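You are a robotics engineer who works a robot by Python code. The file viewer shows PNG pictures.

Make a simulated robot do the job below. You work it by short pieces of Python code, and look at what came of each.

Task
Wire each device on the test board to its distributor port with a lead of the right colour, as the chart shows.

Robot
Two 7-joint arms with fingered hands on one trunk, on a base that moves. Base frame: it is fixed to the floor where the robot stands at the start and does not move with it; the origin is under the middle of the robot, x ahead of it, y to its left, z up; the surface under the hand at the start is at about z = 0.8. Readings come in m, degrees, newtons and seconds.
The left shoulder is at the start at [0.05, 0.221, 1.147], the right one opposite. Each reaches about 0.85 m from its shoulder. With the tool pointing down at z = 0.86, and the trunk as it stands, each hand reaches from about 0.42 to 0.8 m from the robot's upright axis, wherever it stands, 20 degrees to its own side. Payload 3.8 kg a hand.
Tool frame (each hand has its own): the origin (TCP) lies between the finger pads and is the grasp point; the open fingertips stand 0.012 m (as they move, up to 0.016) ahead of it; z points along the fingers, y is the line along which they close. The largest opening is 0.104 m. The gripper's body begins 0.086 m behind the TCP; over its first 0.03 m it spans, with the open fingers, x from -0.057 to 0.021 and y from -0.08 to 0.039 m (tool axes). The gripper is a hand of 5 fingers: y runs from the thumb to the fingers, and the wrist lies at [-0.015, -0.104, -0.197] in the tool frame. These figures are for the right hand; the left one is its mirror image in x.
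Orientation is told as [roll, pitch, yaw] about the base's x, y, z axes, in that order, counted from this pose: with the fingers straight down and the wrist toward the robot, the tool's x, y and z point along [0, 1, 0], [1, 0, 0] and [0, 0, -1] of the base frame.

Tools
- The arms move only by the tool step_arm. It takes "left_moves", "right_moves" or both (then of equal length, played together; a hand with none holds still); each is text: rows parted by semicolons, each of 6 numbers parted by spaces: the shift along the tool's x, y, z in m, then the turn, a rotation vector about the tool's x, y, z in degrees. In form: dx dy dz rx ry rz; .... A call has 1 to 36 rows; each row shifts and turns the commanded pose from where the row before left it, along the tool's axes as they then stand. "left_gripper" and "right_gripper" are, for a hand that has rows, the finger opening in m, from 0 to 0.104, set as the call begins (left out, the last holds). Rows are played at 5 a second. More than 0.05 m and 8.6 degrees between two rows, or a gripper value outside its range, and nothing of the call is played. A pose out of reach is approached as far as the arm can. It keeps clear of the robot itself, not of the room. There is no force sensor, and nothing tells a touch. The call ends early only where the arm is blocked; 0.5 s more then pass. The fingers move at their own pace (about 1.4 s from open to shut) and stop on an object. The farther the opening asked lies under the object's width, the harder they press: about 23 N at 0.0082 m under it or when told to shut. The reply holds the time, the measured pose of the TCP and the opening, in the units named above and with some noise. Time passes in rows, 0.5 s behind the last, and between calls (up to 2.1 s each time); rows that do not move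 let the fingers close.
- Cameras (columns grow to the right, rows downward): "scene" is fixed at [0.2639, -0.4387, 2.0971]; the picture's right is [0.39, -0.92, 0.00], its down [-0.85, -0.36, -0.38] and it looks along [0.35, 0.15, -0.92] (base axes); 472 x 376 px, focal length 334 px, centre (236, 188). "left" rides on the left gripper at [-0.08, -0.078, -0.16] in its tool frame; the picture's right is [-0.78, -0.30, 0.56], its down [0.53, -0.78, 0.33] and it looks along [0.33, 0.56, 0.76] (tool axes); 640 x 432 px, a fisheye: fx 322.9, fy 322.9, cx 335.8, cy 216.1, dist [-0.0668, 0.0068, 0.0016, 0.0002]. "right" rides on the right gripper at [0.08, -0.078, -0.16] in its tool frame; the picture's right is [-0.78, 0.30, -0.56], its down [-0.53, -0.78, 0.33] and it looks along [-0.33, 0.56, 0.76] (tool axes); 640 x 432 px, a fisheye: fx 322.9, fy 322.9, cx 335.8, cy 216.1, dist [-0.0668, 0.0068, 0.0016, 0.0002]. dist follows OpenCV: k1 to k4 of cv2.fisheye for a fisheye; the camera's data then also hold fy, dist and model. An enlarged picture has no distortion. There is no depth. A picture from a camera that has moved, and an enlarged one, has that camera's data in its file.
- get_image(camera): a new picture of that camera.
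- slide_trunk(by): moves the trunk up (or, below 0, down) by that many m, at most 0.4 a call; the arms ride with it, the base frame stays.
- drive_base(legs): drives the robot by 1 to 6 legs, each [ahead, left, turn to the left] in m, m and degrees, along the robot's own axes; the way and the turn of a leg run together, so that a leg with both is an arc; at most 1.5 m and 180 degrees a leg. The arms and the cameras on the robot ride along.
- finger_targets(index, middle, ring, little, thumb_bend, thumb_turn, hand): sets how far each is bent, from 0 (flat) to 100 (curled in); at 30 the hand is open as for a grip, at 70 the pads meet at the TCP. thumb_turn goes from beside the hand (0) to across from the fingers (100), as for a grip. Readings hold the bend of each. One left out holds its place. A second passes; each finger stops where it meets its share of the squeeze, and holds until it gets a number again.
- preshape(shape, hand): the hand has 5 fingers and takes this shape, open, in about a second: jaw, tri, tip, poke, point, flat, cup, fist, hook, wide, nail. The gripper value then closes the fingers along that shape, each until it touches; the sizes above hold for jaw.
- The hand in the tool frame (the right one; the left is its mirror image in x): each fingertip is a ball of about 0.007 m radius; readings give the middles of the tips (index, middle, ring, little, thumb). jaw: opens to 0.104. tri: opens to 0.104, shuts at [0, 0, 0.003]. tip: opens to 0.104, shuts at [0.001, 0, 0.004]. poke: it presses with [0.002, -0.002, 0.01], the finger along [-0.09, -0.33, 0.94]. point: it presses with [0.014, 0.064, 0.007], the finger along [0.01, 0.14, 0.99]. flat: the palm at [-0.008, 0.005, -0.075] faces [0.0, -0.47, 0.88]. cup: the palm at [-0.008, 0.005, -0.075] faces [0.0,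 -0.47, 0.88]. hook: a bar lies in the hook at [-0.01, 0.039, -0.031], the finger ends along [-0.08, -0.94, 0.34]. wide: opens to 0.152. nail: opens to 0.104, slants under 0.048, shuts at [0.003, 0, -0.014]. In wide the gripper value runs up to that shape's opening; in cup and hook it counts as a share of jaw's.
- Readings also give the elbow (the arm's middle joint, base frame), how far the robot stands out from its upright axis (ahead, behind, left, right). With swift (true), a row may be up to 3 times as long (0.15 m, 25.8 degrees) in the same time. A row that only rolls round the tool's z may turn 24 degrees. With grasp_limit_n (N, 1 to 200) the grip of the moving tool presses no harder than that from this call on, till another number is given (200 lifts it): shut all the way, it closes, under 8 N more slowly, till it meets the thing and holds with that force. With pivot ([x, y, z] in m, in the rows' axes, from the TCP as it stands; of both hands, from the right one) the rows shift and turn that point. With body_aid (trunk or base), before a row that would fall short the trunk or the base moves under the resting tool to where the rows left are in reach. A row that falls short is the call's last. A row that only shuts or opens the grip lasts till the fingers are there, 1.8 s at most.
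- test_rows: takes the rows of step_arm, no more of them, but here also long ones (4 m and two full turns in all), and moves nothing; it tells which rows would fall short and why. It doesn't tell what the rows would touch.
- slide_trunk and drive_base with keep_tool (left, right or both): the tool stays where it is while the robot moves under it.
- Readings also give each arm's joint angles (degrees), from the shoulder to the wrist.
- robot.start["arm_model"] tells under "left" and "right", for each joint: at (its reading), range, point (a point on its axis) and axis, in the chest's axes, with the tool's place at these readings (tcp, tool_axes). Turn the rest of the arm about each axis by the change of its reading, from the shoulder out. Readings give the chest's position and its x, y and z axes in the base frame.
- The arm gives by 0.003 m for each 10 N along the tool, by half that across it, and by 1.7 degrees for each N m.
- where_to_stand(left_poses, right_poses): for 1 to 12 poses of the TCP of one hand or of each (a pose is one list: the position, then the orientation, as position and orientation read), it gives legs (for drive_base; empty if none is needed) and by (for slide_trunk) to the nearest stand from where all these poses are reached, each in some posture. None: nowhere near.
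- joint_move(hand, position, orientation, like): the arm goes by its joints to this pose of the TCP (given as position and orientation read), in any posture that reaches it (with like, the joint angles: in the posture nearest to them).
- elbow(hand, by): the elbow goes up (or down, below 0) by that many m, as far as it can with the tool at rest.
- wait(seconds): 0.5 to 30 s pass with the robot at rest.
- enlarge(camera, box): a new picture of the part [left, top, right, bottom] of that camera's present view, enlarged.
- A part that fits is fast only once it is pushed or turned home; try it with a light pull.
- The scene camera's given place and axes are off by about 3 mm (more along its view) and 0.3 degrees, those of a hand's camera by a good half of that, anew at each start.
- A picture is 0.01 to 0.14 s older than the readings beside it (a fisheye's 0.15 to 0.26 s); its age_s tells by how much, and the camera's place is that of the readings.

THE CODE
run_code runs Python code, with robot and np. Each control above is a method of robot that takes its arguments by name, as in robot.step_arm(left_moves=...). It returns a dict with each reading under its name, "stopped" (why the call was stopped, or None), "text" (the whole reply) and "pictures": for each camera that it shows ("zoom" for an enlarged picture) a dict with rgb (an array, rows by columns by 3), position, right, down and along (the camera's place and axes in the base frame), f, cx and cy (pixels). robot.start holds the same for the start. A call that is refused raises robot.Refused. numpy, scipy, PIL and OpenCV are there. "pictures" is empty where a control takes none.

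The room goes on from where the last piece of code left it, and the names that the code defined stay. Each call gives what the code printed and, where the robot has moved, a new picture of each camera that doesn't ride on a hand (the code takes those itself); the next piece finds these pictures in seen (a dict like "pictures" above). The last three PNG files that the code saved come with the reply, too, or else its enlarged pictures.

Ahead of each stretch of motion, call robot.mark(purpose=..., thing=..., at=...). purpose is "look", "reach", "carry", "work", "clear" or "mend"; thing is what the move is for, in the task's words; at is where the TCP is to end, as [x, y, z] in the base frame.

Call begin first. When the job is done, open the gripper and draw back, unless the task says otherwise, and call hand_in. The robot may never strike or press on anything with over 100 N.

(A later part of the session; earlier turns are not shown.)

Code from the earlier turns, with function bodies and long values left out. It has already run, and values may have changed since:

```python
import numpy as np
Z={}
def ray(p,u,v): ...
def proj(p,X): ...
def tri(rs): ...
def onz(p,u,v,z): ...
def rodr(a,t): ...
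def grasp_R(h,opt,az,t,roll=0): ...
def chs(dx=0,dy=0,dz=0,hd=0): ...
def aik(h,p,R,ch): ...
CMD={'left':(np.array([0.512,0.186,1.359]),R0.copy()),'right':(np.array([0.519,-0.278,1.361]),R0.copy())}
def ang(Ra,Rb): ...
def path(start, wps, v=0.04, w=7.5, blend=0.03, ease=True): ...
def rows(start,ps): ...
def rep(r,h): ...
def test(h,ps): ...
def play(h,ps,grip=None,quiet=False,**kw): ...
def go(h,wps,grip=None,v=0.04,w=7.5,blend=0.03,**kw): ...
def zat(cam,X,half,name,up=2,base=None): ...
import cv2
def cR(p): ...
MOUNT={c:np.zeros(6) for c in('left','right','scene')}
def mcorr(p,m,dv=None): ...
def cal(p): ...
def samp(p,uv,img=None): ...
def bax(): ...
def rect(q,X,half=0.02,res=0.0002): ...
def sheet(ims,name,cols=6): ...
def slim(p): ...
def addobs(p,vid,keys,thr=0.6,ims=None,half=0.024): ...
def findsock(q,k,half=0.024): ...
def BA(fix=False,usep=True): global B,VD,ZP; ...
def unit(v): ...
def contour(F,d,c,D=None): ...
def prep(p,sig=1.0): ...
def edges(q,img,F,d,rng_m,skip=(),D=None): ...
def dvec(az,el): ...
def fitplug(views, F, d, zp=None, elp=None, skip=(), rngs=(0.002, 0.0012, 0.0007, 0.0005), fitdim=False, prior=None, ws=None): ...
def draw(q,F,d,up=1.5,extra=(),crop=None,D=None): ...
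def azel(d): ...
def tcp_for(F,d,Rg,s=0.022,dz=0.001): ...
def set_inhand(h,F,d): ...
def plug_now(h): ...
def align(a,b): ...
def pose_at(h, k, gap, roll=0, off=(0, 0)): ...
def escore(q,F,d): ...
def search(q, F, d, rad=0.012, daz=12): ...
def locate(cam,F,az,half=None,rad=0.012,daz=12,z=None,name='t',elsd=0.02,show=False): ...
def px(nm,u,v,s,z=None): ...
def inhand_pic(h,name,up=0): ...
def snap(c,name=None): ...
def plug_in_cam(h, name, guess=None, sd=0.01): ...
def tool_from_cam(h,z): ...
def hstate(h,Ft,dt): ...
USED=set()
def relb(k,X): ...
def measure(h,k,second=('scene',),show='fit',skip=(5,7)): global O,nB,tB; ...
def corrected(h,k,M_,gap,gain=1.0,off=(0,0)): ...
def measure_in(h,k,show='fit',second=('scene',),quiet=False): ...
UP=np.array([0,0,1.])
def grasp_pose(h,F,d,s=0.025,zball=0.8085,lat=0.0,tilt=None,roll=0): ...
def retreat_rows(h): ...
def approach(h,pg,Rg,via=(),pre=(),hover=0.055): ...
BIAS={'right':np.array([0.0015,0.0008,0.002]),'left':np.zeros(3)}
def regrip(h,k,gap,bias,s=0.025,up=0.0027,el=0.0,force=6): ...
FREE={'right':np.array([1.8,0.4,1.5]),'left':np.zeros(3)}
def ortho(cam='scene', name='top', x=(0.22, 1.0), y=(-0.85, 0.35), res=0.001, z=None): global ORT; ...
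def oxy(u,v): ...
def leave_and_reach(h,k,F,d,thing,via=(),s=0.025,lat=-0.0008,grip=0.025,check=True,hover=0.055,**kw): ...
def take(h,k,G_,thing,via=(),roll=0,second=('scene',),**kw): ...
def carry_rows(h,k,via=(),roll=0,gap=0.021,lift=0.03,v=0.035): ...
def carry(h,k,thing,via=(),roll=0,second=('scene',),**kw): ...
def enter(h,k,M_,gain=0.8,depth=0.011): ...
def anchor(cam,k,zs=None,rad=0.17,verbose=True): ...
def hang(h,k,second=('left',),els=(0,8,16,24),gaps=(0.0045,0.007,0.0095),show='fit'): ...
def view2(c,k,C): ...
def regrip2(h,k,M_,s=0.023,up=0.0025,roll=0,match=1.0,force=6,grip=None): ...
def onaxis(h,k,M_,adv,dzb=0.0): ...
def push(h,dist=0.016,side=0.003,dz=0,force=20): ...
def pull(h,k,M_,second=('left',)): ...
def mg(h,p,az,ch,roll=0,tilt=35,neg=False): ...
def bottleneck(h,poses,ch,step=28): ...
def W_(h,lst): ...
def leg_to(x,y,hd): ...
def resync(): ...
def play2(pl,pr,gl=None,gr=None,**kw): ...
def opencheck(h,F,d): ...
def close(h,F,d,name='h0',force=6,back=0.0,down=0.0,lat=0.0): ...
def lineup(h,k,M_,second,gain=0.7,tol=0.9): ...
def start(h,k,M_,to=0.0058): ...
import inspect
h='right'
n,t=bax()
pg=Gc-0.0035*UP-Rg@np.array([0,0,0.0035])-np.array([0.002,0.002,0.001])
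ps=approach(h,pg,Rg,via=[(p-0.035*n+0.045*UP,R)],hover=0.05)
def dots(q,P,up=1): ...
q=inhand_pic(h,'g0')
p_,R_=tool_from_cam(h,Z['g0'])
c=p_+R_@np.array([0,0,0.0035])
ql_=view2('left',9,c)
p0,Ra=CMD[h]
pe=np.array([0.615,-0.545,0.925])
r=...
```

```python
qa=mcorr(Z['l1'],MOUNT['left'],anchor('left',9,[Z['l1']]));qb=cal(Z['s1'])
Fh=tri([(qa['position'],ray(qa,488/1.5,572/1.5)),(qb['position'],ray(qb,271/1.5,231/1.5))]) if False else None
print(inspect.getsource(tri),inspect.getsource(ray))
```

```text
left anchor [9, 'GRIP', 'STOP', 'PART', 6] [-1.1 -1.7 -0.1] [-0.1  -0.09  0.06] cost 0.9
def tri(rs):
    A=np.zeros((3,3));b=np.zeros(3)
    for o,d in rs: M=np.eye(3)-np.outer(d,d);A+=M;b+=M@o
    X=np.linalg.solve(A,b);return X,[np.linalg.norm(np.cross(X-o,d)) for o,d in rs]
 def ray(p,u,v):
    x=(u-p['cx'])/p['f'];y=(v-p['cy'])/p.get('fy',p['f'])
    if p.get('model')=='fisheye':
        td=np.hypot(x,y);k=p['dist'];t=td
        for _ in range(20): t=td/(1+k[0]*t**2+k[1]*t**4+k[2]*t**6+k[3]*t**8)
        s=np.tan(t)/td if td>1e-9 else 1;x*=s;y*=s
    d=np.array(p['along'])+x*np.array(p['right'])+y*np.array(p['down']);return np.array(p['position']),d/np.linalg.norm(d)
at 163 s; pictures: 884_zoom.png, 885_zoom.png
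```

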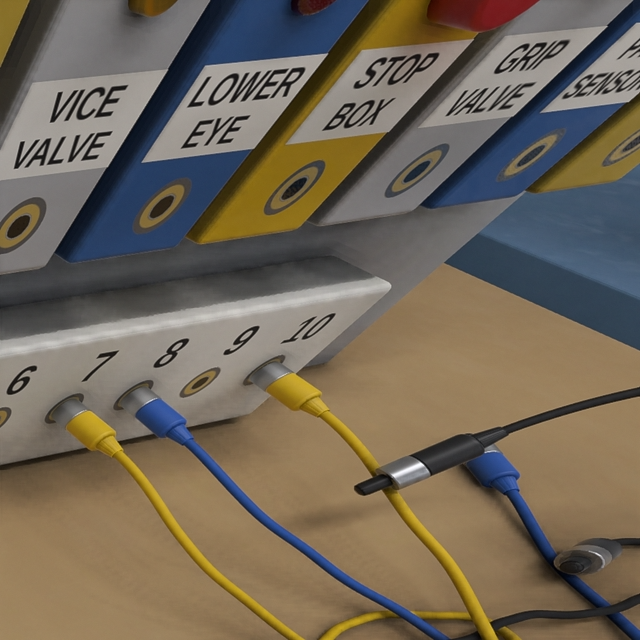

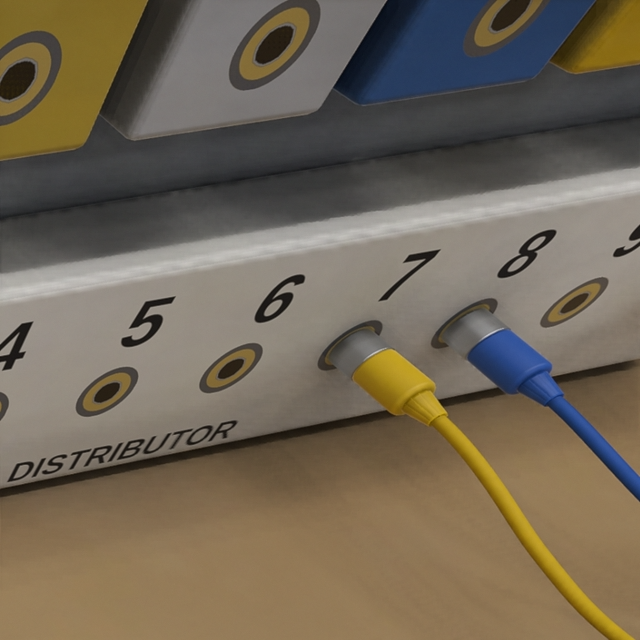

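```python
Fh,e=tri([ray(qa,488/1.5,572/1.5),ray(qb,271/1.5,231/1.5)]);Th,e2=tri([ray(qa,828/1.5,432/1.5),ray(qb,332/1.5,235/1.5)])
dh=unit(Fh-Th);print(Fh,e,Th,e2,azel(dh),np.linalg.norm(Fh-Th))
p0,Ra=CMD[h]
for da in(-45,-55,-65):
    Rz=rodr([0,0,1],np.radians(da));print(da,Rz@(Fh-p0),azel(Rz@dh),mg(h,[0.585,-0.53,0.835],25+da,chs(0.121,-0.45,0,15)))
```

```text
[ 0.6513 -0.4551  0.8463] [np.float64(0.00033059075772744965), np.float64(0.00033059075772713366)] [ 0.6533 -0.4896  0.8768] [np.float64(0.00034242340845896106), np.float64(0.0003424234084591358)] [ 93.3 -41.4] 0.04602279796935993
-45 [ 0.0892  0.0379 -0.0787] [ 48.3 -41.4] 15.65652624770253
-55 [ 0.0944  0.0218 -0.0787] [ 38.3 -41.4] 16.606631235846578
-65 [ 0.0968  0.0051 -0.0787] [ 28.3 -41.4] 16.058988377819787
at 163 s; pictures: none, as the robot has not moved
```

```python
Rn=grasp_R(h,'B',-43,35,0)
ps=path(CMD[h],[(np.array([0.606,-0.515,0.922]),grasp_R(h,'B',-25,35,0)),(np.array([0.602,-0.503,0.892]),Rn),(np.array([0.58,-0.503,0.843]),Rn)],v=0.02,w=7,blend=0.015)
tx=test(h,ps)['text'];print(len(ps),tx)
if tx.startswith('every'):
    robot.mark(purpose='mend',thing='fallen black plug, laid on the free table',at=ps[-1][0].tolist())
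    r=play(h,ps+[ps[-1]])
    snap('right','r0');z=zat('scene',np.array([0.64,-0.52,0.83]),45,'s1',1.5)
```

```text
14 right hand would fall short: row 8, 9, 10, 11 (row 8: the arm would meet the robot's body; short by 0.005 m and 7.0 degrees; another posture of the arm reaches the last pose; with body_aid the robot looks for a place from which the rows are in reach)
right fingertips at the last pose, as now bent (base frame): [[0.58, -0.509, 0.84], [0.553, -0.473, 0.886], [0.542, -0.46, 0.883], [0.533, -0.451, 0.879], [0.586, -0.5, 0.84]]
at 163 s; pictures: scene
```

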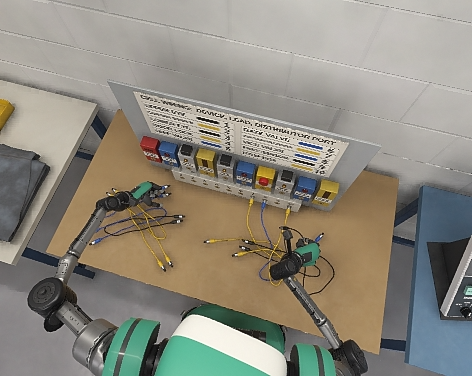

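```python
for az_,tl in((-35,35),(-30,35),(-25,35),(-20,35),(-30,25),(-35,25)):
    Rn=grasp_R(h,'B',az_,tl,0)
    ps=path(CMD[h],[(np.array([0.61,-0.53,0.922]),grasp_R(h,'B',az_+12,35,0)),(np.array([0.607,-0.52,0.892]),Rn),(np.array([0.585,-0.525,0.843]),Rn)],v=0.02,w=7,blend=0.015)
    tx=test(h,ps)['text'];print(az_,tl,len(ps),tx.split('\n')[0])
```

```text
-35 35 13 right hand would fall short: row 8, 9, 10 (row 8: the arm would meet the robot's body; short by 0.005 m and 6.0 degrees; another posture of the arm reaches the last pose; with body_aid the robot looks for a place from which the rows are in reach)
-30 35 12 right hand would fall short: row 8, 9 (row 8: the arm would meet the robot's body; short by 0.015 m and 6.0 degrees; the last pose is in reach with the trunk moved by 0.05 m; with body_aid the robot looks for a place from which the rows are in reach)
-25 35 11 right hand would fall short: row 8 (row 8: the arm would meet the robot's body; short by 0.019 m and 5.0 degrees; another posture of the arm reaches the last pose; with body_aid the robot looks for a place from which the rows are in reach)
-20 35 11 every row is in reach
-30 25 12 right hand would fall short: row 7, 8, 9 (row 7: the arm would meet the robot's body; short by 0.003 m and 3.0 degrees; another posture of the arm reaches the last pose; with body_aid the robot looks for a place from which the rows are in reach)
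-35 25 13 right hand would fall short: row 8, 9, 10 (row 8: the arm would meet the robot's body; short by 0.007 m and 7.0 degrees; another posture of the arm reaches the last pose; with body_aid the robot looks for a place from which the rows are in reach)
at 163 s; pictures: scene
```

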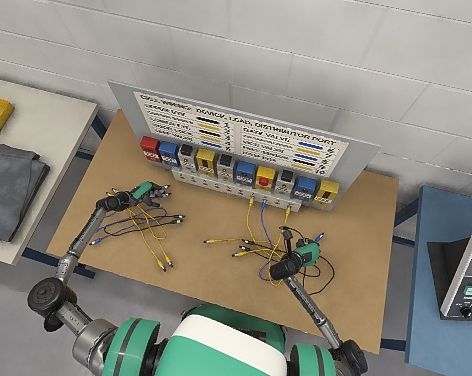

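```python
Rn=grasp_R(h,'B',-20,35,0)
ps=path(CMD[h],[(np.array([0.618,-0.545,0.922]),grasp_R(h,'B',-8,35,0)),(np.array([0.617,-0.540,0.892]),Rn),(np.array([0.592,-0.522,0.843]),Rn)],v=0.02,w=7,blend=0.015)
tx=test(h,ps)['text'];print(len(ps),tx)
if tx.startswith('every'):
    robot.mark(purpose='mend',thing='fallen black plug, laid on the free table',at=ps[-1][0].tolist())
    r=play(h,ps+[ps[-1]])
    snap('right','r0');z=zat('scene',np.array([0.64,-0.52,0.83]),45,'s1',1.5)
```

```text
11 every row is in reach
right fingertips at the last pose, as now bent (base frame): [[0.594, -0.528, 0.84], [0.555, -0.505, 0.886], [0.54, -0.497, 0.882], [0.529, -0.493, 0.879], [0.597, -0.517, 0.84]]
right t 165.5 pos [ 0.5927 -0.5226  0.8422] err mm [ 0.7 -0.6 -0.8] rot [0. 0. 0.] open 0.0 q [12.6, -7.6, -24.4, 91.3, -53.6, -115.1, 144.2]
at 166 s; pictures: scene, r0.png, s1.png
```

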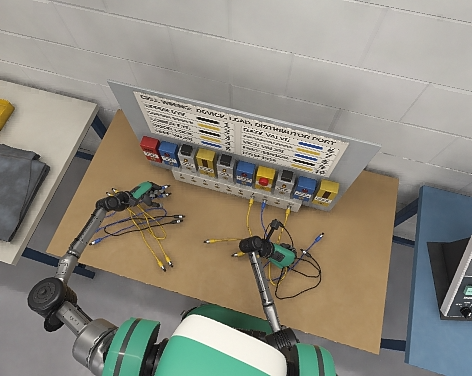

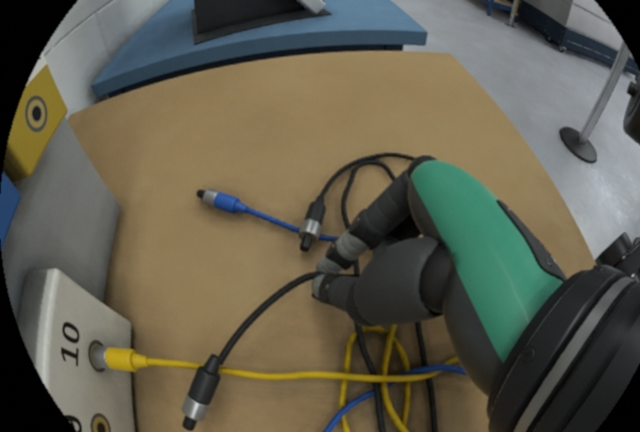

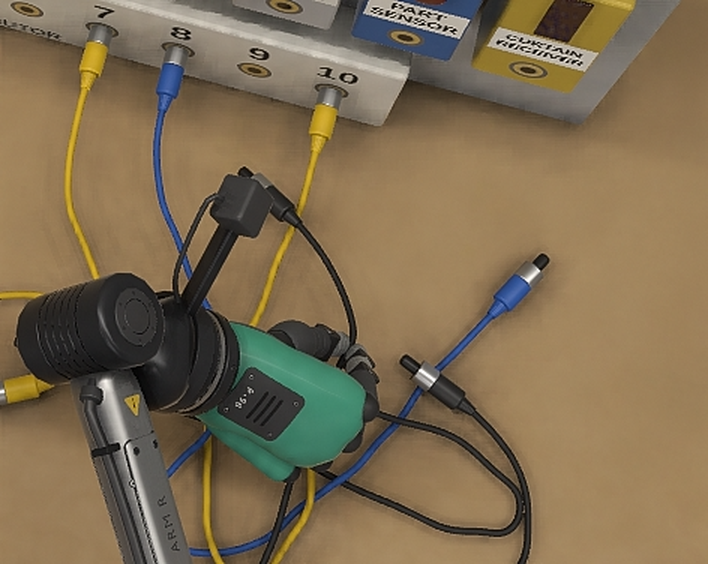

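```python
Rn=grasp_R(h,'B',-12,35,0);p0,Ra=CMD[h]
ps=path(CMD[h],[(p0+[0.002,-0.02,0.025],Ra),(np.array([0.603,-0.585,0.868]),Rn),(np.array([0.60,-0.598,0.848]),Rn)],v=0.02,w=7,blend=0.015)
tx=test(h,ps)['text'];print(len(ps),tx)
if tx.startswith('every'):
    robot.mark(purpose='mend',thing='fallen black plug, laid on the free table',at=ps[-1][0].tolist())
    r=play(h,ps+[ps[-1]])
    snap('right','r0');z=zat('scene',np.array([0.64,-0.52,0.83]),45,'s1',1.5)
```

```text
6 every row is in reach
right fingertips at the last pose, as now bent (base frame): [[0.603, -0.604, 0.845], [0.561, -0.587, 0.891], [0.545, -0.581, 0.887], [0.533, -0.579, 0.884], [0.604, -0.592, 0.843]]
right t 167.7 pos [ 0.6011 -0.5982  0.8472] err mm [ 1.1 -0.2 -0.8] rot [ 0.1  0.2 -0.2] open 0.0 q [4.4, 3.0, -19.6, 105.8, -48.1, -108.0, 133.8]
at 168 s; pictures: scene, r0.png, s1.png
```

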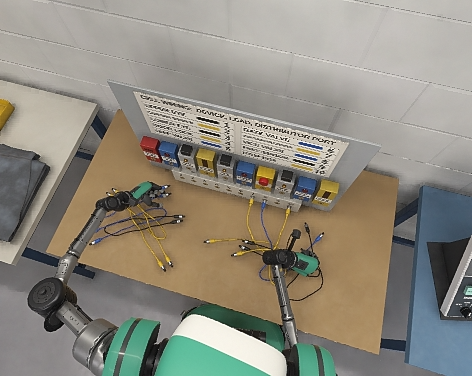

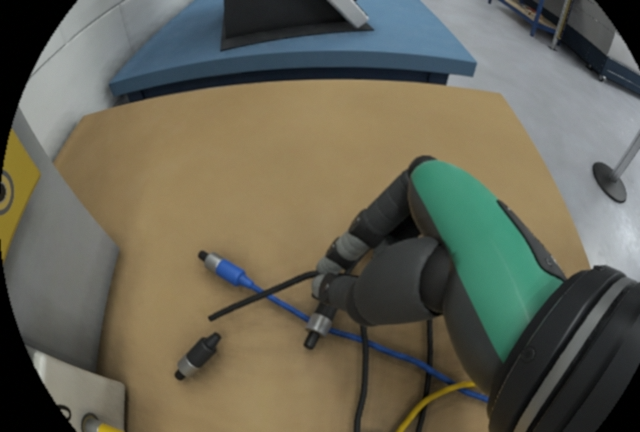

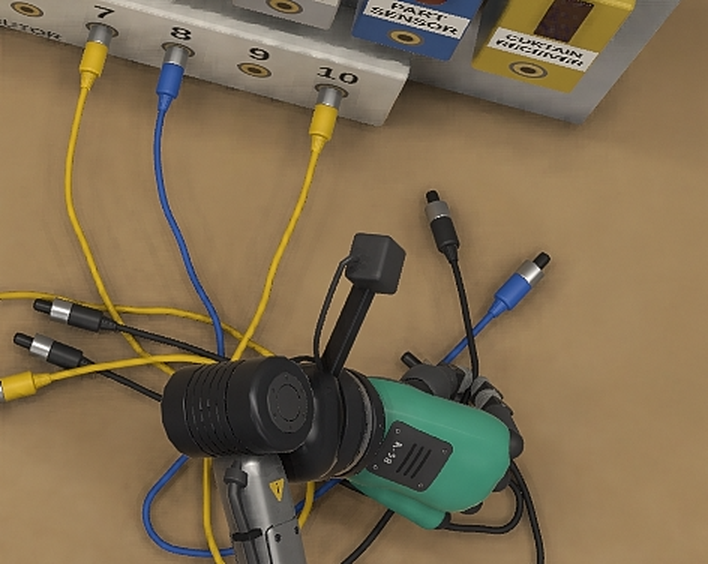

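```python
robot.wait(seconds=0.5)
snap('right','r0')
Fg=onz(cal(Z['s1']),432/1.5,203/1.5,0.812);print(Fg)
F,d,ql,im,q=locate('right',Fg,42,rad=0.02,daz=20,elsd=0.2,show='a')
z=zat('left',Fg,25,'l1',1)
```

```text
[ 0.7137 -0.5414  0.812 ]
right F [ 0.7119 -0.5458  0.8093] [ 32.7 -16.2] ql 0.61
at 169 s; pictures: scene, r0.png, a.png, l1.png
```

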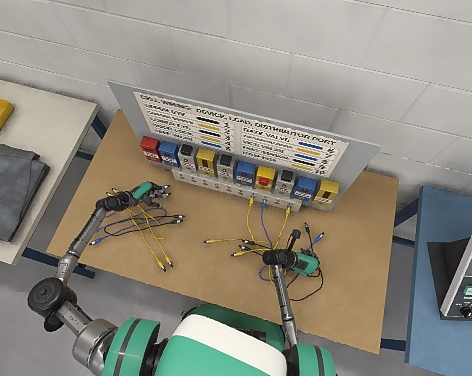

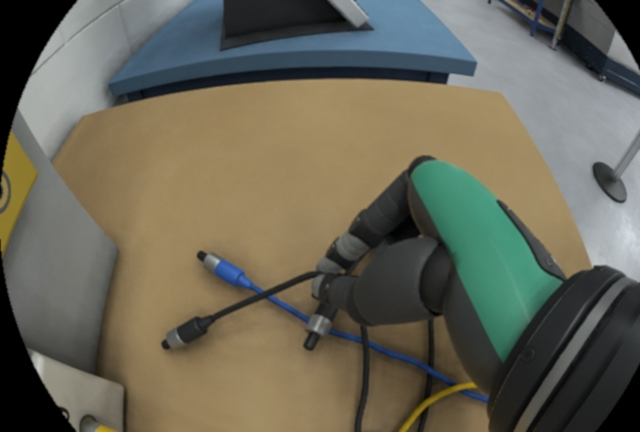

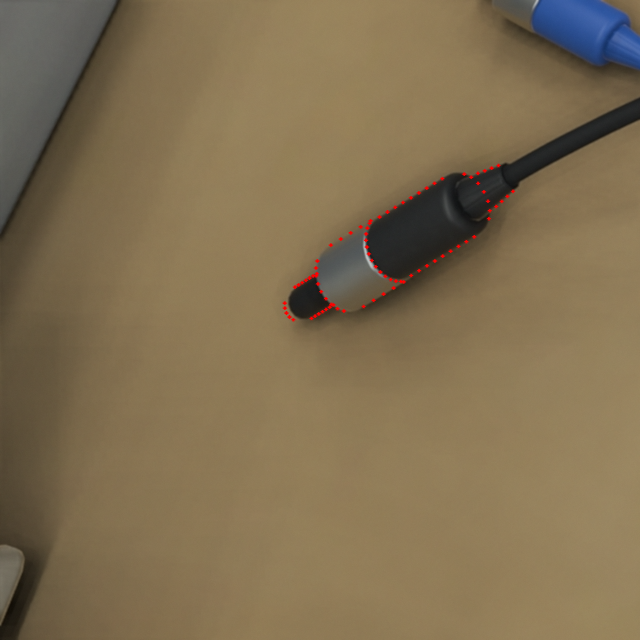

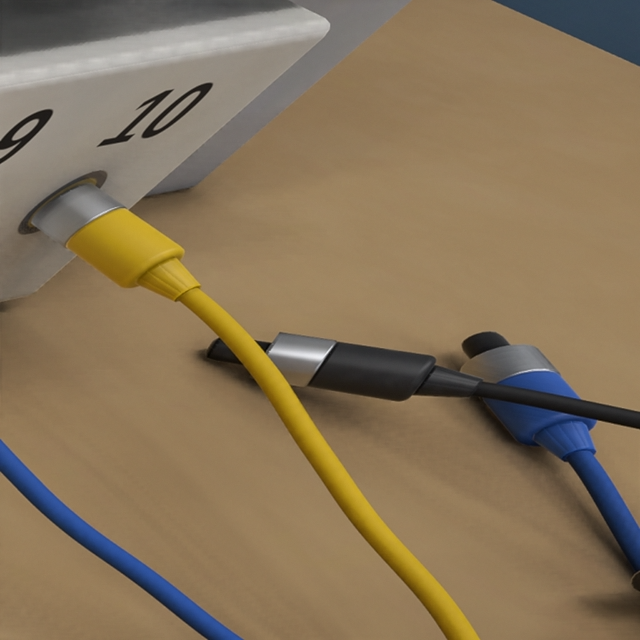

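```python
p0,Ra=CMD[h]
ps=path(CMD[h],[(p0+[0.0,0.012,0.018],Ra),(np.array([0.598,-0.570,0.862]),Ra),(np.array([0.592,-0.567,0.838]),Ra)],v=0.015,w=7,blend=0.008)
tx=test(h,ps)['text'];print(len(ps),tx)
if tx.startswith('every'):
    robot.mark(purpose='mend',thing='fallen black plug, laid on the free table',at=ps[-1][0].tolist())
    r=play(h,ps+[ps[-1]]*3)
    snap('right','r0');z=zat('scene',np.array([0.64,-0.52,0.83]),45,'s1',1.5)
```

```text
5 every row is in reach
right fingertips at the last pose, as now bent (base frame): [[0.595, -0.573, 0.835], [0.553, -0.556, 0.881], [0.537, -0.55, 0.877], [0.525, -0.548, 0.874], [0.596, -0.561, 0.833]]
right t 170.2 pos [ 0.592  -0.5674  0.8387] err mm [ 0.  -0.4  0.7] rot [ 0.   0.2 -0.2] open 0.0 q [5.4, 0.4, -23.1, 102.3, -49.9, -109.2, 137.1]
at 170 s; pictures: scene, r0.png, s1.png
```

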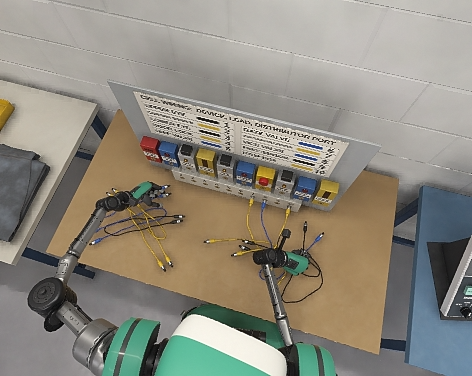

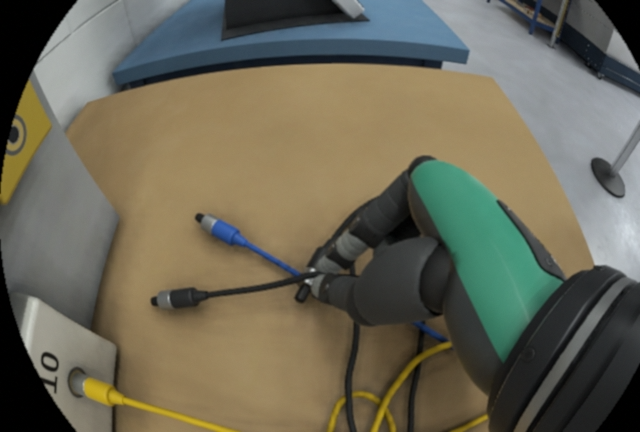

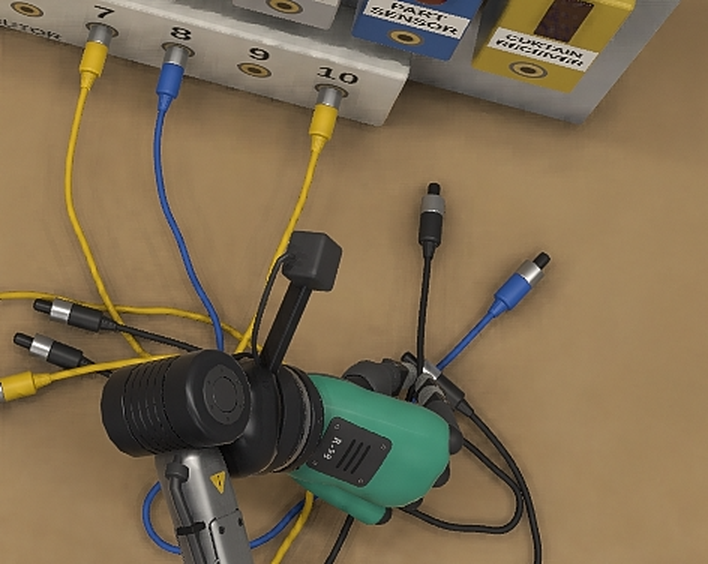

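```python
p0,Ra=CMD[h]
robot.mark(purpose='clear',thing='cord of the black lead',at=(p0+[0.03,0.008,0.04]).tolist())
R2=grasp_R(h,'B',10,35,0)
play(h,[(p0,Ra)]*2+path(CMD[h],[(p0+[0.004,0.002,0.025],Ra),(np.array([0.67,-0.552,0.865]),R2)],v=0.03,w=7,blend=0.015)+[(np.array([0.67,-0.552,0.865]),R2)]*2,grip=0.025)
F,d,ql,im,q=locate('right',np.array([0.715,-0.541]),18,rad=0.012,daz=15,elsd=0.05)
F2,d2,ql2,im2,q2=locate('scene',F,np.degrees(np.arctan2(d[1],d[0])),elsd=0.02)
sheet([im,im2],'a');snap('right','r0')
```

```text
right t 172.8 pos [ 0.6713 -0.5508  0.8649] err mm [ 1.3  1.2 -0.1] rot [ 0.  -0.1 -0.1] open 0.026 q [11.9, 9.0, -22.9, 103.0, -37.1, -95.9, 122.1] 
right F [ 0.7106 -0.544   0.8095] [11.1 -4.5] ql 0.56
scene F [ 0.7134 -0.5419  0.8095] [11.4 -3.6] ql 0.69
at 173 s; pictures: scene, a.png, r0.png
```

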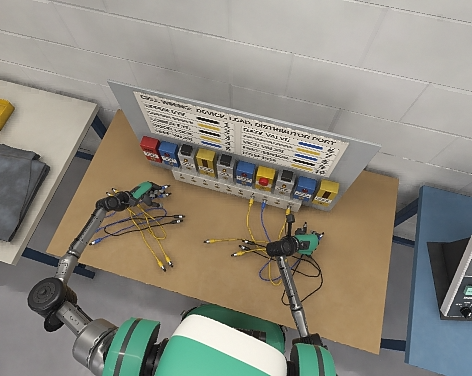

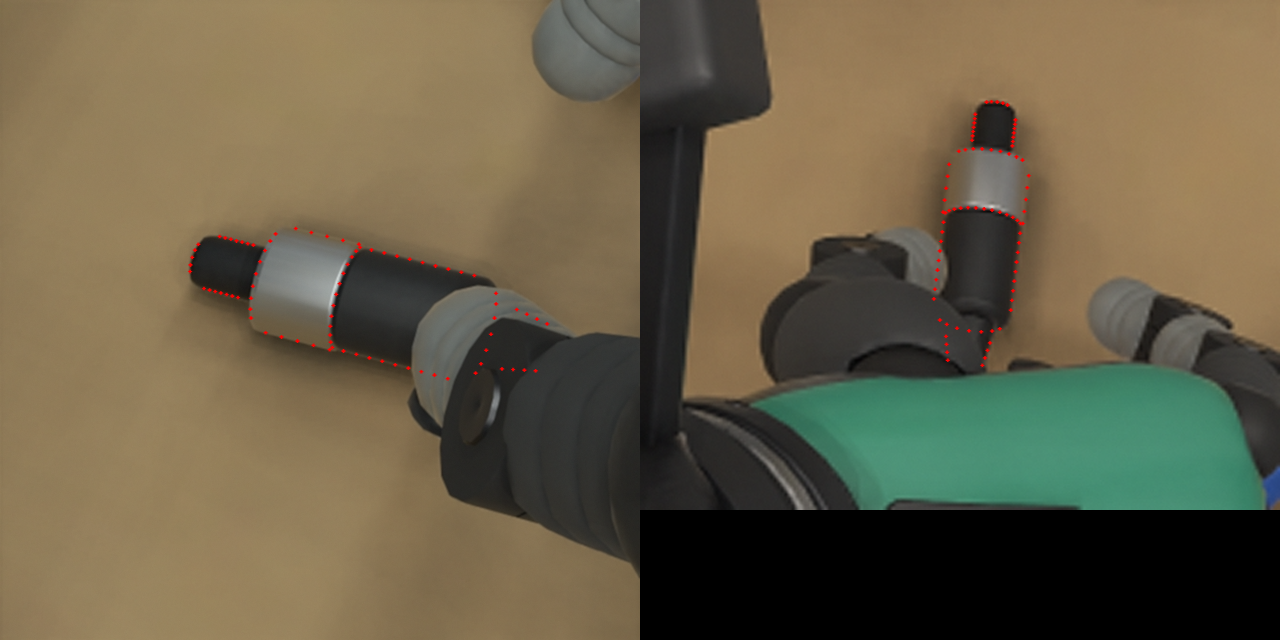

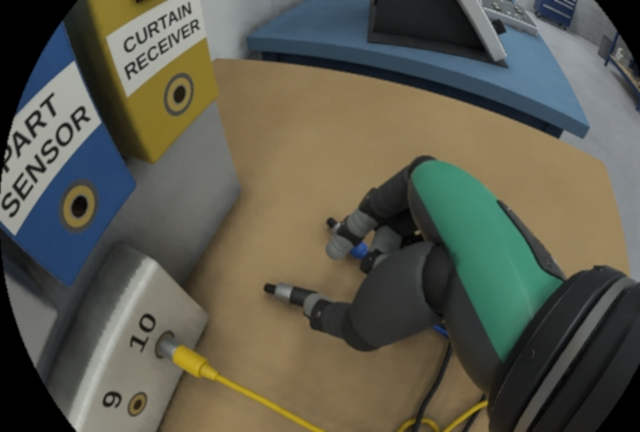

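```python
d0=dvec(np.radians(11.2),0)
pg,Rg=grasp_pose(h,F,d0,s=0.024,zball=0.8062,lat=-0.0008)
ps=path(CMD[h],[(pg+0.03*UP,Rg),(pg+0.014*UP,Rg)],v=0.03,blend=0.015)+[(pg+0.006*UP,Rg),(pg+0.001*UP,Rg),(pg,Rg),(pg,Rg),(pg,Rg)]
robot.mark(purpose='reach',thing='plug of a black lead',at=pg.tolist())
r=play(h,ps)
F1,d1=opencheck(h,F,d);print(F1,azel(d1),r['right_fingertips'])
v2=view2('left',9,F1-0.02*d1)
q=inhand_pic(h,'g0');qa=mcorr(Z['g0'],MOUNT[h],anchor(h,9,[],rad=0.25))
Fb,db,ql=fitplug([qa,v2],F1+[0.002,0.002,0],d1,rngs=(0.003,0.0015,0.0008,0.0005));print(Fb,azel(db),ql)
sheet([draw(qa,Fb,db,1),draw(v2,Fb,db,640/v2['rgb'].shape[0])],'g')
```

```text
right t 174.9 pos [ 0.686  -0.5469  0.8129] err mm [1.1 1.4 3.8] rot [ 0.4 -0.5  0.1] open 0.0233 q [14.5, 12.9, -27.9, 92.8, -32.3, -89.8, 131.2] 
open: s 23.0 up 2.2 lat 1.1 | pitch -5.4 yaw 0.4 | F(d,u,y) [25.1 -2.9  1.3] ql 0.80
[ 0.7103 -0.5434  0.8108] [10.8 -5. ] [[-0.0002, 0.0197, 0.0042], [-0.009, -0.0032, -0.047], [-0.0243, -0.0063, -0.0566], [-0.0359, -0.0081, -0.0624], [0.0002, -0.02, 0.0043]]
right anchor [9] [1.1 0.6 1.1] [ 0.05 -0.09 -0.01] cost 0.4
[ 0.713  -0.5437  0.809 ] [10.6 -4.9] 0.5059523809523809
at 175 s; pictures: scene, g.png
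```

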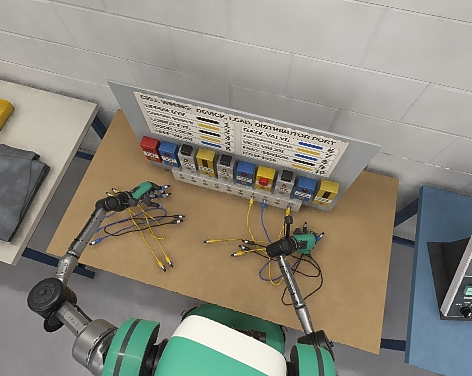

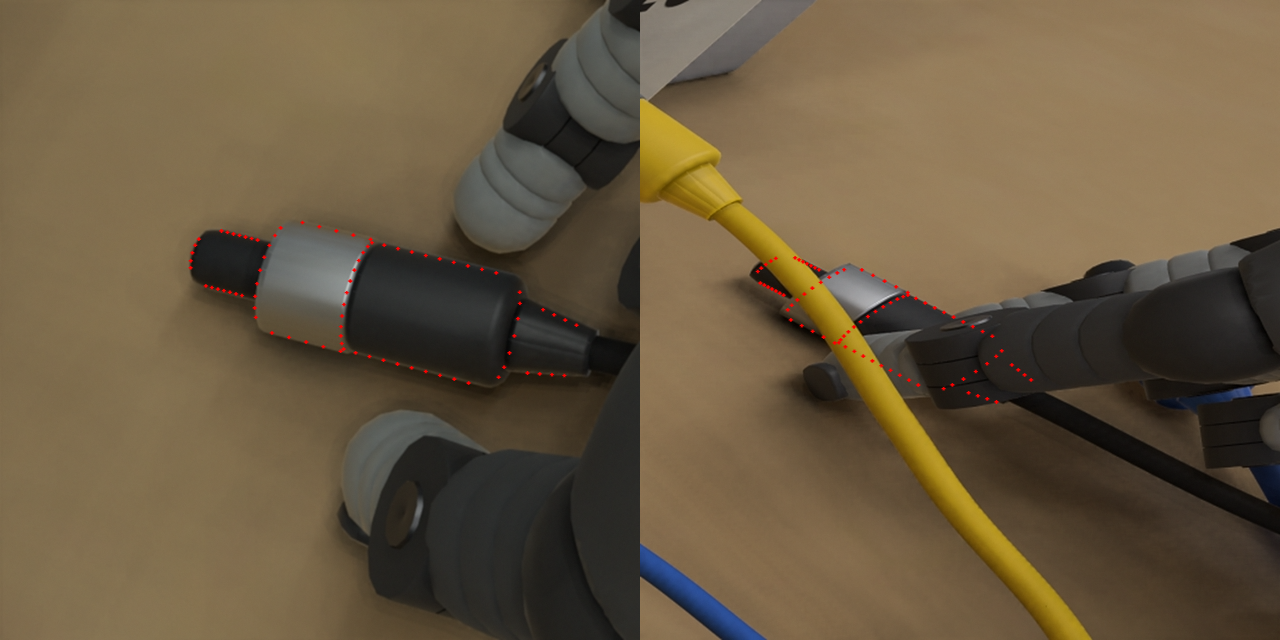

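```python
o=close(h,F1,d1,down=-0.0005,lat=0.0005)
```

```text
0.01 [0.0012, 0.0132, 0.0046] [0.0018, -0.0118, 0.0031]
right t 177.6 pos [ 0.6855 -0.5493  0.8264] err mm [ 0.5 -0.5 -2.2] rot [0.2 0.  0. ] open 0.0069 q [14.7, 13.1, -27.1, 95.3, -31.8, -91.9, 128.9] 
s 22.6 up 2.7 lat 0.2 | pitch -7.2 yaw -3.7 | F(d,u,y) [24.8 -3.  -1.3] ql 0.60 [0.0004, 0.0131, 0.0052] [0.0014, -0.0127, 0.0035]
at 178 s; pictures: scene, g.png
```

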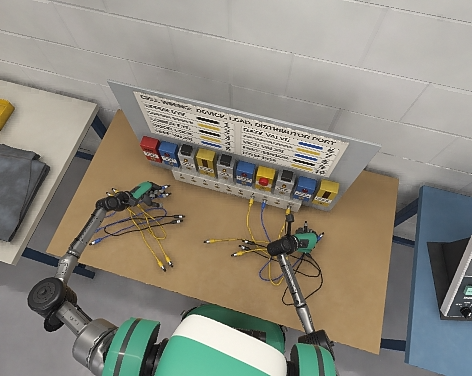

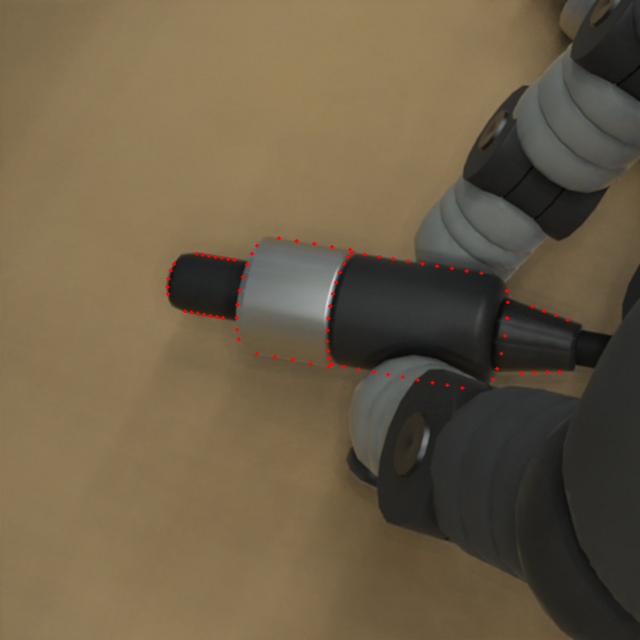

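```python
BIAS['right']=np.array([0.003,0.002,0.001]);FREE['right']=np.array([3.7,1.1,0.5])
pe,Re=pose_at(h,9,0.021,8)
via=[(np.array([0.665,-0.525,0.895]),CMD[h][1]),(pe-0.04*n+0.04*UP-0.012*t,Re)]
M_=carry(h,9,'black plug',via=via,roll=8,second=('left',),lift=0.02,v=0.025)
```

```text
13 every row is in reach
right t 180.7 pos [ 0.6891 -0.4159  0.8501] err mm [-0.4 -1.8 -1. ] rot [-0.1  0.3  0.1] open 0.0076 q [28.7, -1.0, -38.0, 78.5, -33.3, -98.7, 148.8] 
right anchor [9, 'GRIP', 'STOP', 'PART', 6] [1.9 0.8 0.4] [ 0.02 -0.07  0.05] cost 0.6
mono ring [-23.3  -3.4  -0.5] tip [-12.   -3.9  -0.8] az/el [-2.8 -1.6] ql 0.56
left anchor [9, 'GRIP', 'STOP', 'PART', 6] [-1.3 -2.1 -0.4] [-0.17 -0.06 -0.02] cost 1.1
both ring [-22.6  -3.8  -1.8] tip [-11.4  -4.3  -1.9] az/el [-2.7 -0.3] ql 0.52
s 23.1 up 2.1 lat 0.7 | pitch -6.9 yaw -0.9 | F(d,u,y) [25.2 -3.6  0.3]
at 181 s; pictures: scene, fit.png
```

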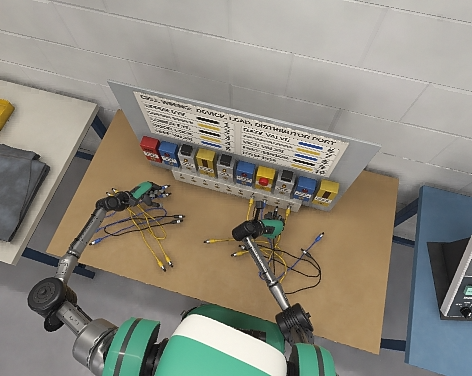

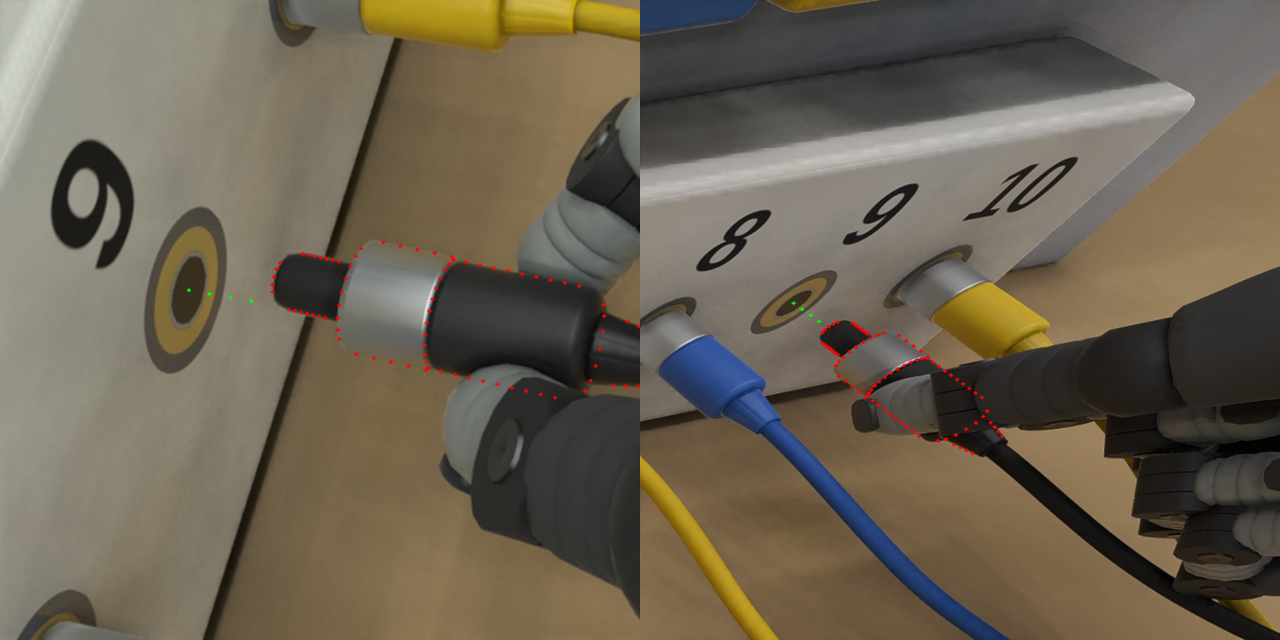

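```python
M_=lineup(h,9,M_,('left',),gain=0.9);print('tool-cmd',relb(9,M_[2][0])-relb(9,CMD[h][0]))
```

```text
right anchor ['GRIP', 'STOP'] [1.4 2.1 0.7] [ 0.02 -0.05  0.07] cost 0.8
mono ring [-12.5   2.5   0.9] tip [-1.2  2.7  1. ] az/el [1.3 0.7] ql 0.60
left anchor ['GRIP', 'STOP', 'PART', 6] [-0.6 -1.8 -0.6] [-0.2   0.01 -0.05] cost 0.8
both ring [-12.2   2.1  -0.4] tip [-0.9  2.3 -0.4] az/el [ 0.9 -0. ] ql 0.52
s 23.1 up 2.5 lat 0.9 | pitch -7.2 yaw -1.9 | F(d,u,y) [25.3 -3.3  0.1]
right anchor ['GRIP', 'STOP', 'PART', 6] [1.6 2.5 0.7] [0.15 0.01 0.13] cost 1.2
mono ring [-13.8   0.1   1.5] tip [-2.5  0.2  1.3] az/el [ 0.6 -1.2] ql 0.57
left anchor ['GRIP', 'STOP', 'PART', 6] [-0.7 -1.9 -0.7] [-0.2   0.   -0.05] cost 0.9
both ring [-13.5  -0.2   0.5] tip [-2.2  0.   0.5] az/el [ 1.2 -0.2] ql 0.49
s 23.0 up 2.4 lat 1.1 | pitch -7.5 yaw -2.1 | F(d,u,y) [25.1 -3.5  0.2]
tool-cmd [ 2.9804  1.1941 -0.1592]
at 182 s; pictures: scene, fit.png
```

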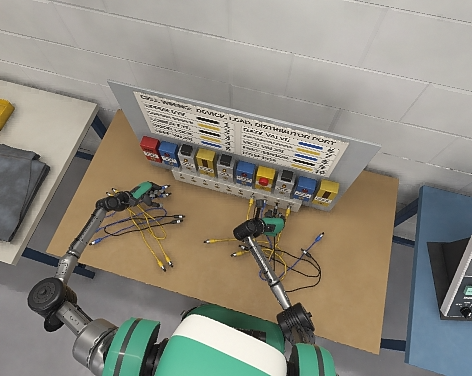

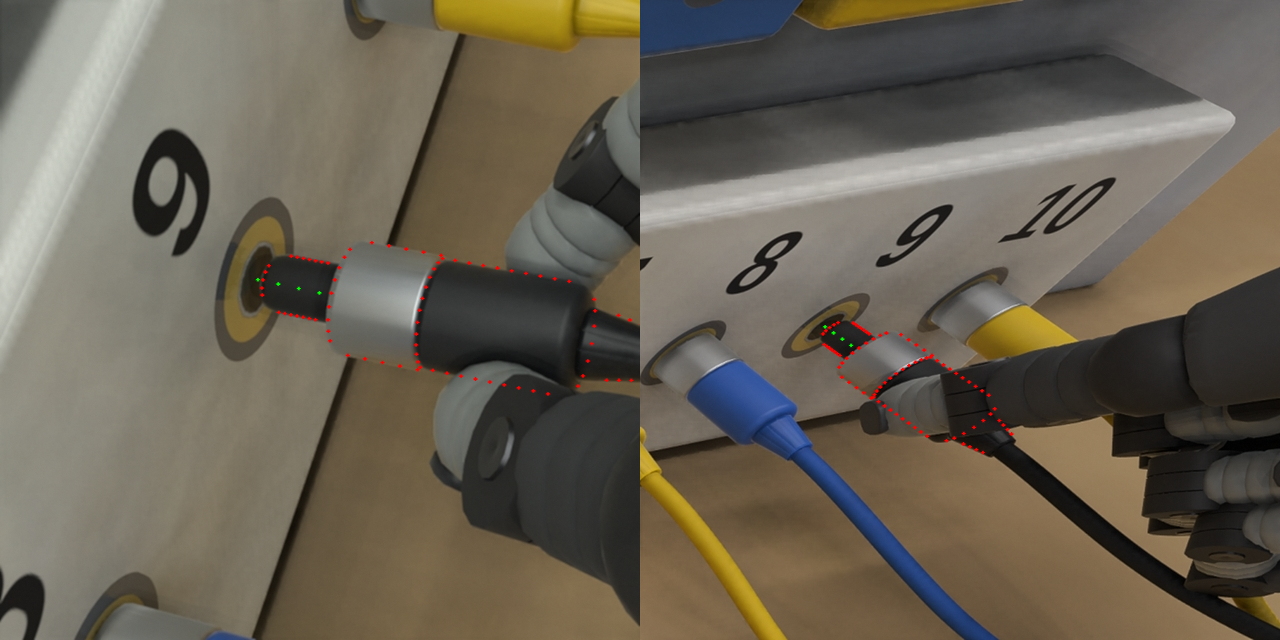

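```python
FREE['right']=np.array([3.0,1.2,0.0])
start(h,9,M_)
M_=hang(h,9,('left',),els=(0,),gaps=(0.0045,0.007,0.0095))
```

```text
ring [-8.  -0.3 -0.2] az/el [2. 2.] ql 0.52 s 21.9 up 1.8 lat 1.1 | pitch -5.4 yaw -3.3 | F(d,u,y) [24.  -3.1 -0.2] | tool-cmd [ 2.   0.7 -0.6]
at 184 s; pictures: scene, fit.png
```

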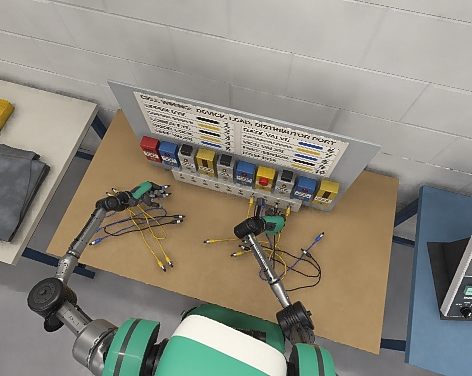

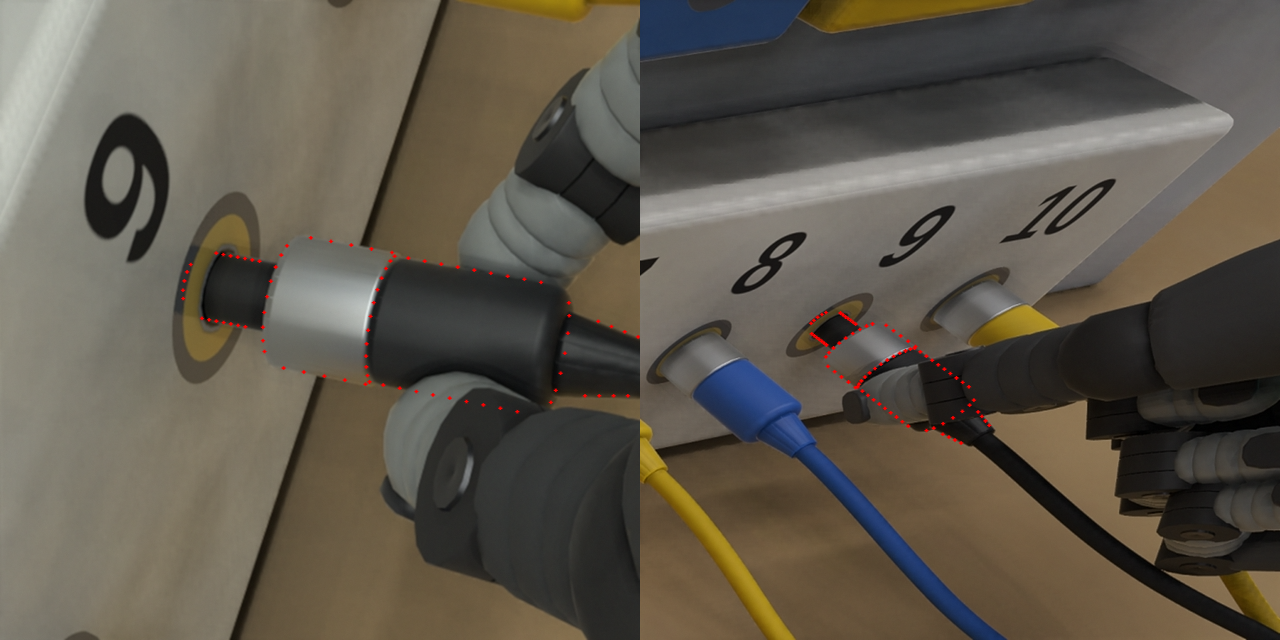

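```python
r=push(h,0.0165,0.0055,0.0008,20)
M_=hang(h,9,('left',),els=(0,),gaps=(0,0.002,0.0045))
```

```text
right t 185.1 pos [ 0.7134 -0.407   0.8524] err mm [-6.7 -2.7 -1.2] rot [ 0.   0.4 -0.3] open 0.0077 q [34.3, -0.4, -40.1, 72.0, -28.5, -95.8, 149.6] 
ring [0.5 0.5 0.2] az/el [-0.7  1.9] ql 0.26 s 20.1 up 2.0 lat 3.0 | pitch -4.9 yaw -1.1 | F(d,u,y) [22.3 -2.6  2.6] | tool-cmd [-4.2 -1.  -0.8]
at 185 s; pictures: scene, fit.png
```

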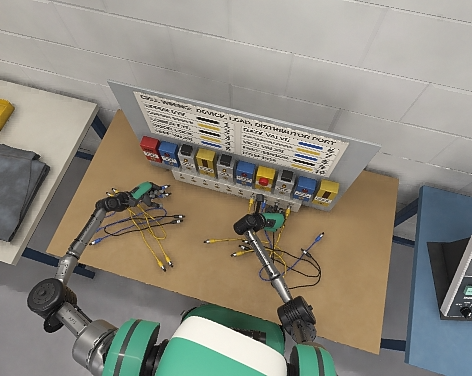

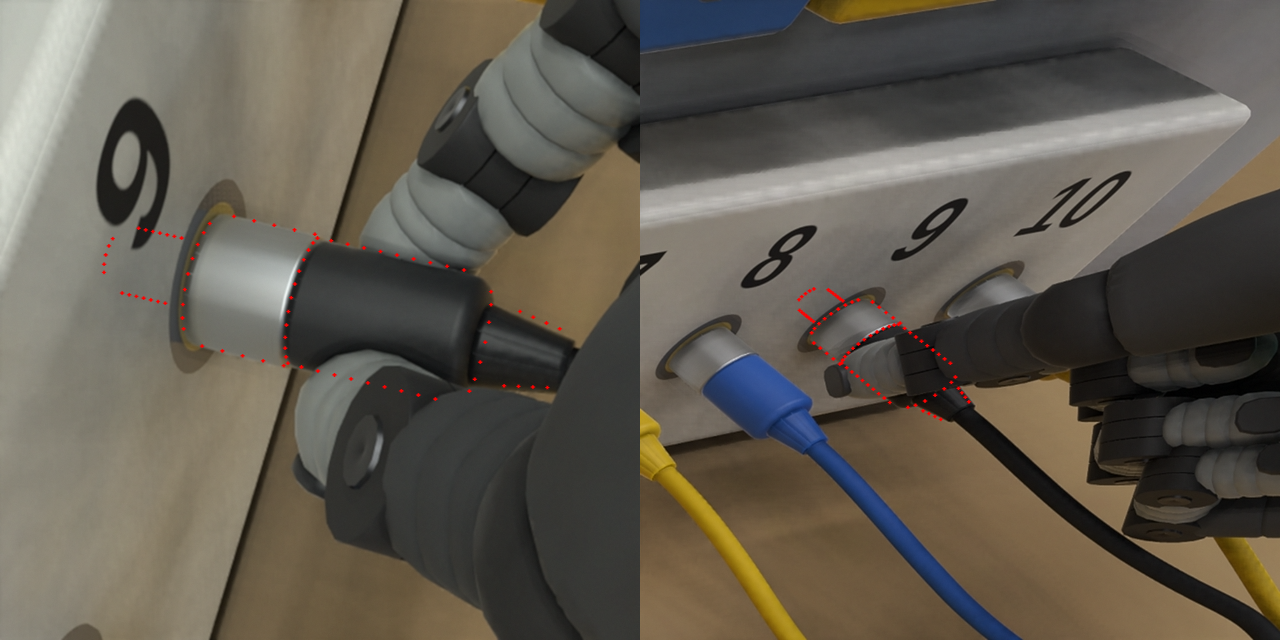

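```python
M2=pull(h,9,M_);print(USED)
ortho(x=(0.25,0.85),y=(-0.85,0.35),res=0.0008,name='top')
```

```text
right t 186.2 pos [ 0.712  -0.4083  0.8523] err mm [ 3.3 -0.4 -0.7] rot [ 0.1 -0.2  0.1] open 0.0063 q [33.2, 0.3, -40.2, 74.1, -29.0, -95.8, 149.6] 
ring [ 0.3  0.2 -0. ] az/el [-1.1  0.6] ql 0.29 s 20.6 up 1.8 lat 2.1 | pitch -6.6 yaw -0.0 | F(d,u,y) [22.7 -3.4  2.1] | tool-cmd [ 6.8  0.1 -0. ]
HOLDS
{8, 9, 10, 7}
at 186 s; pictures: scene, a.png, top.png
```

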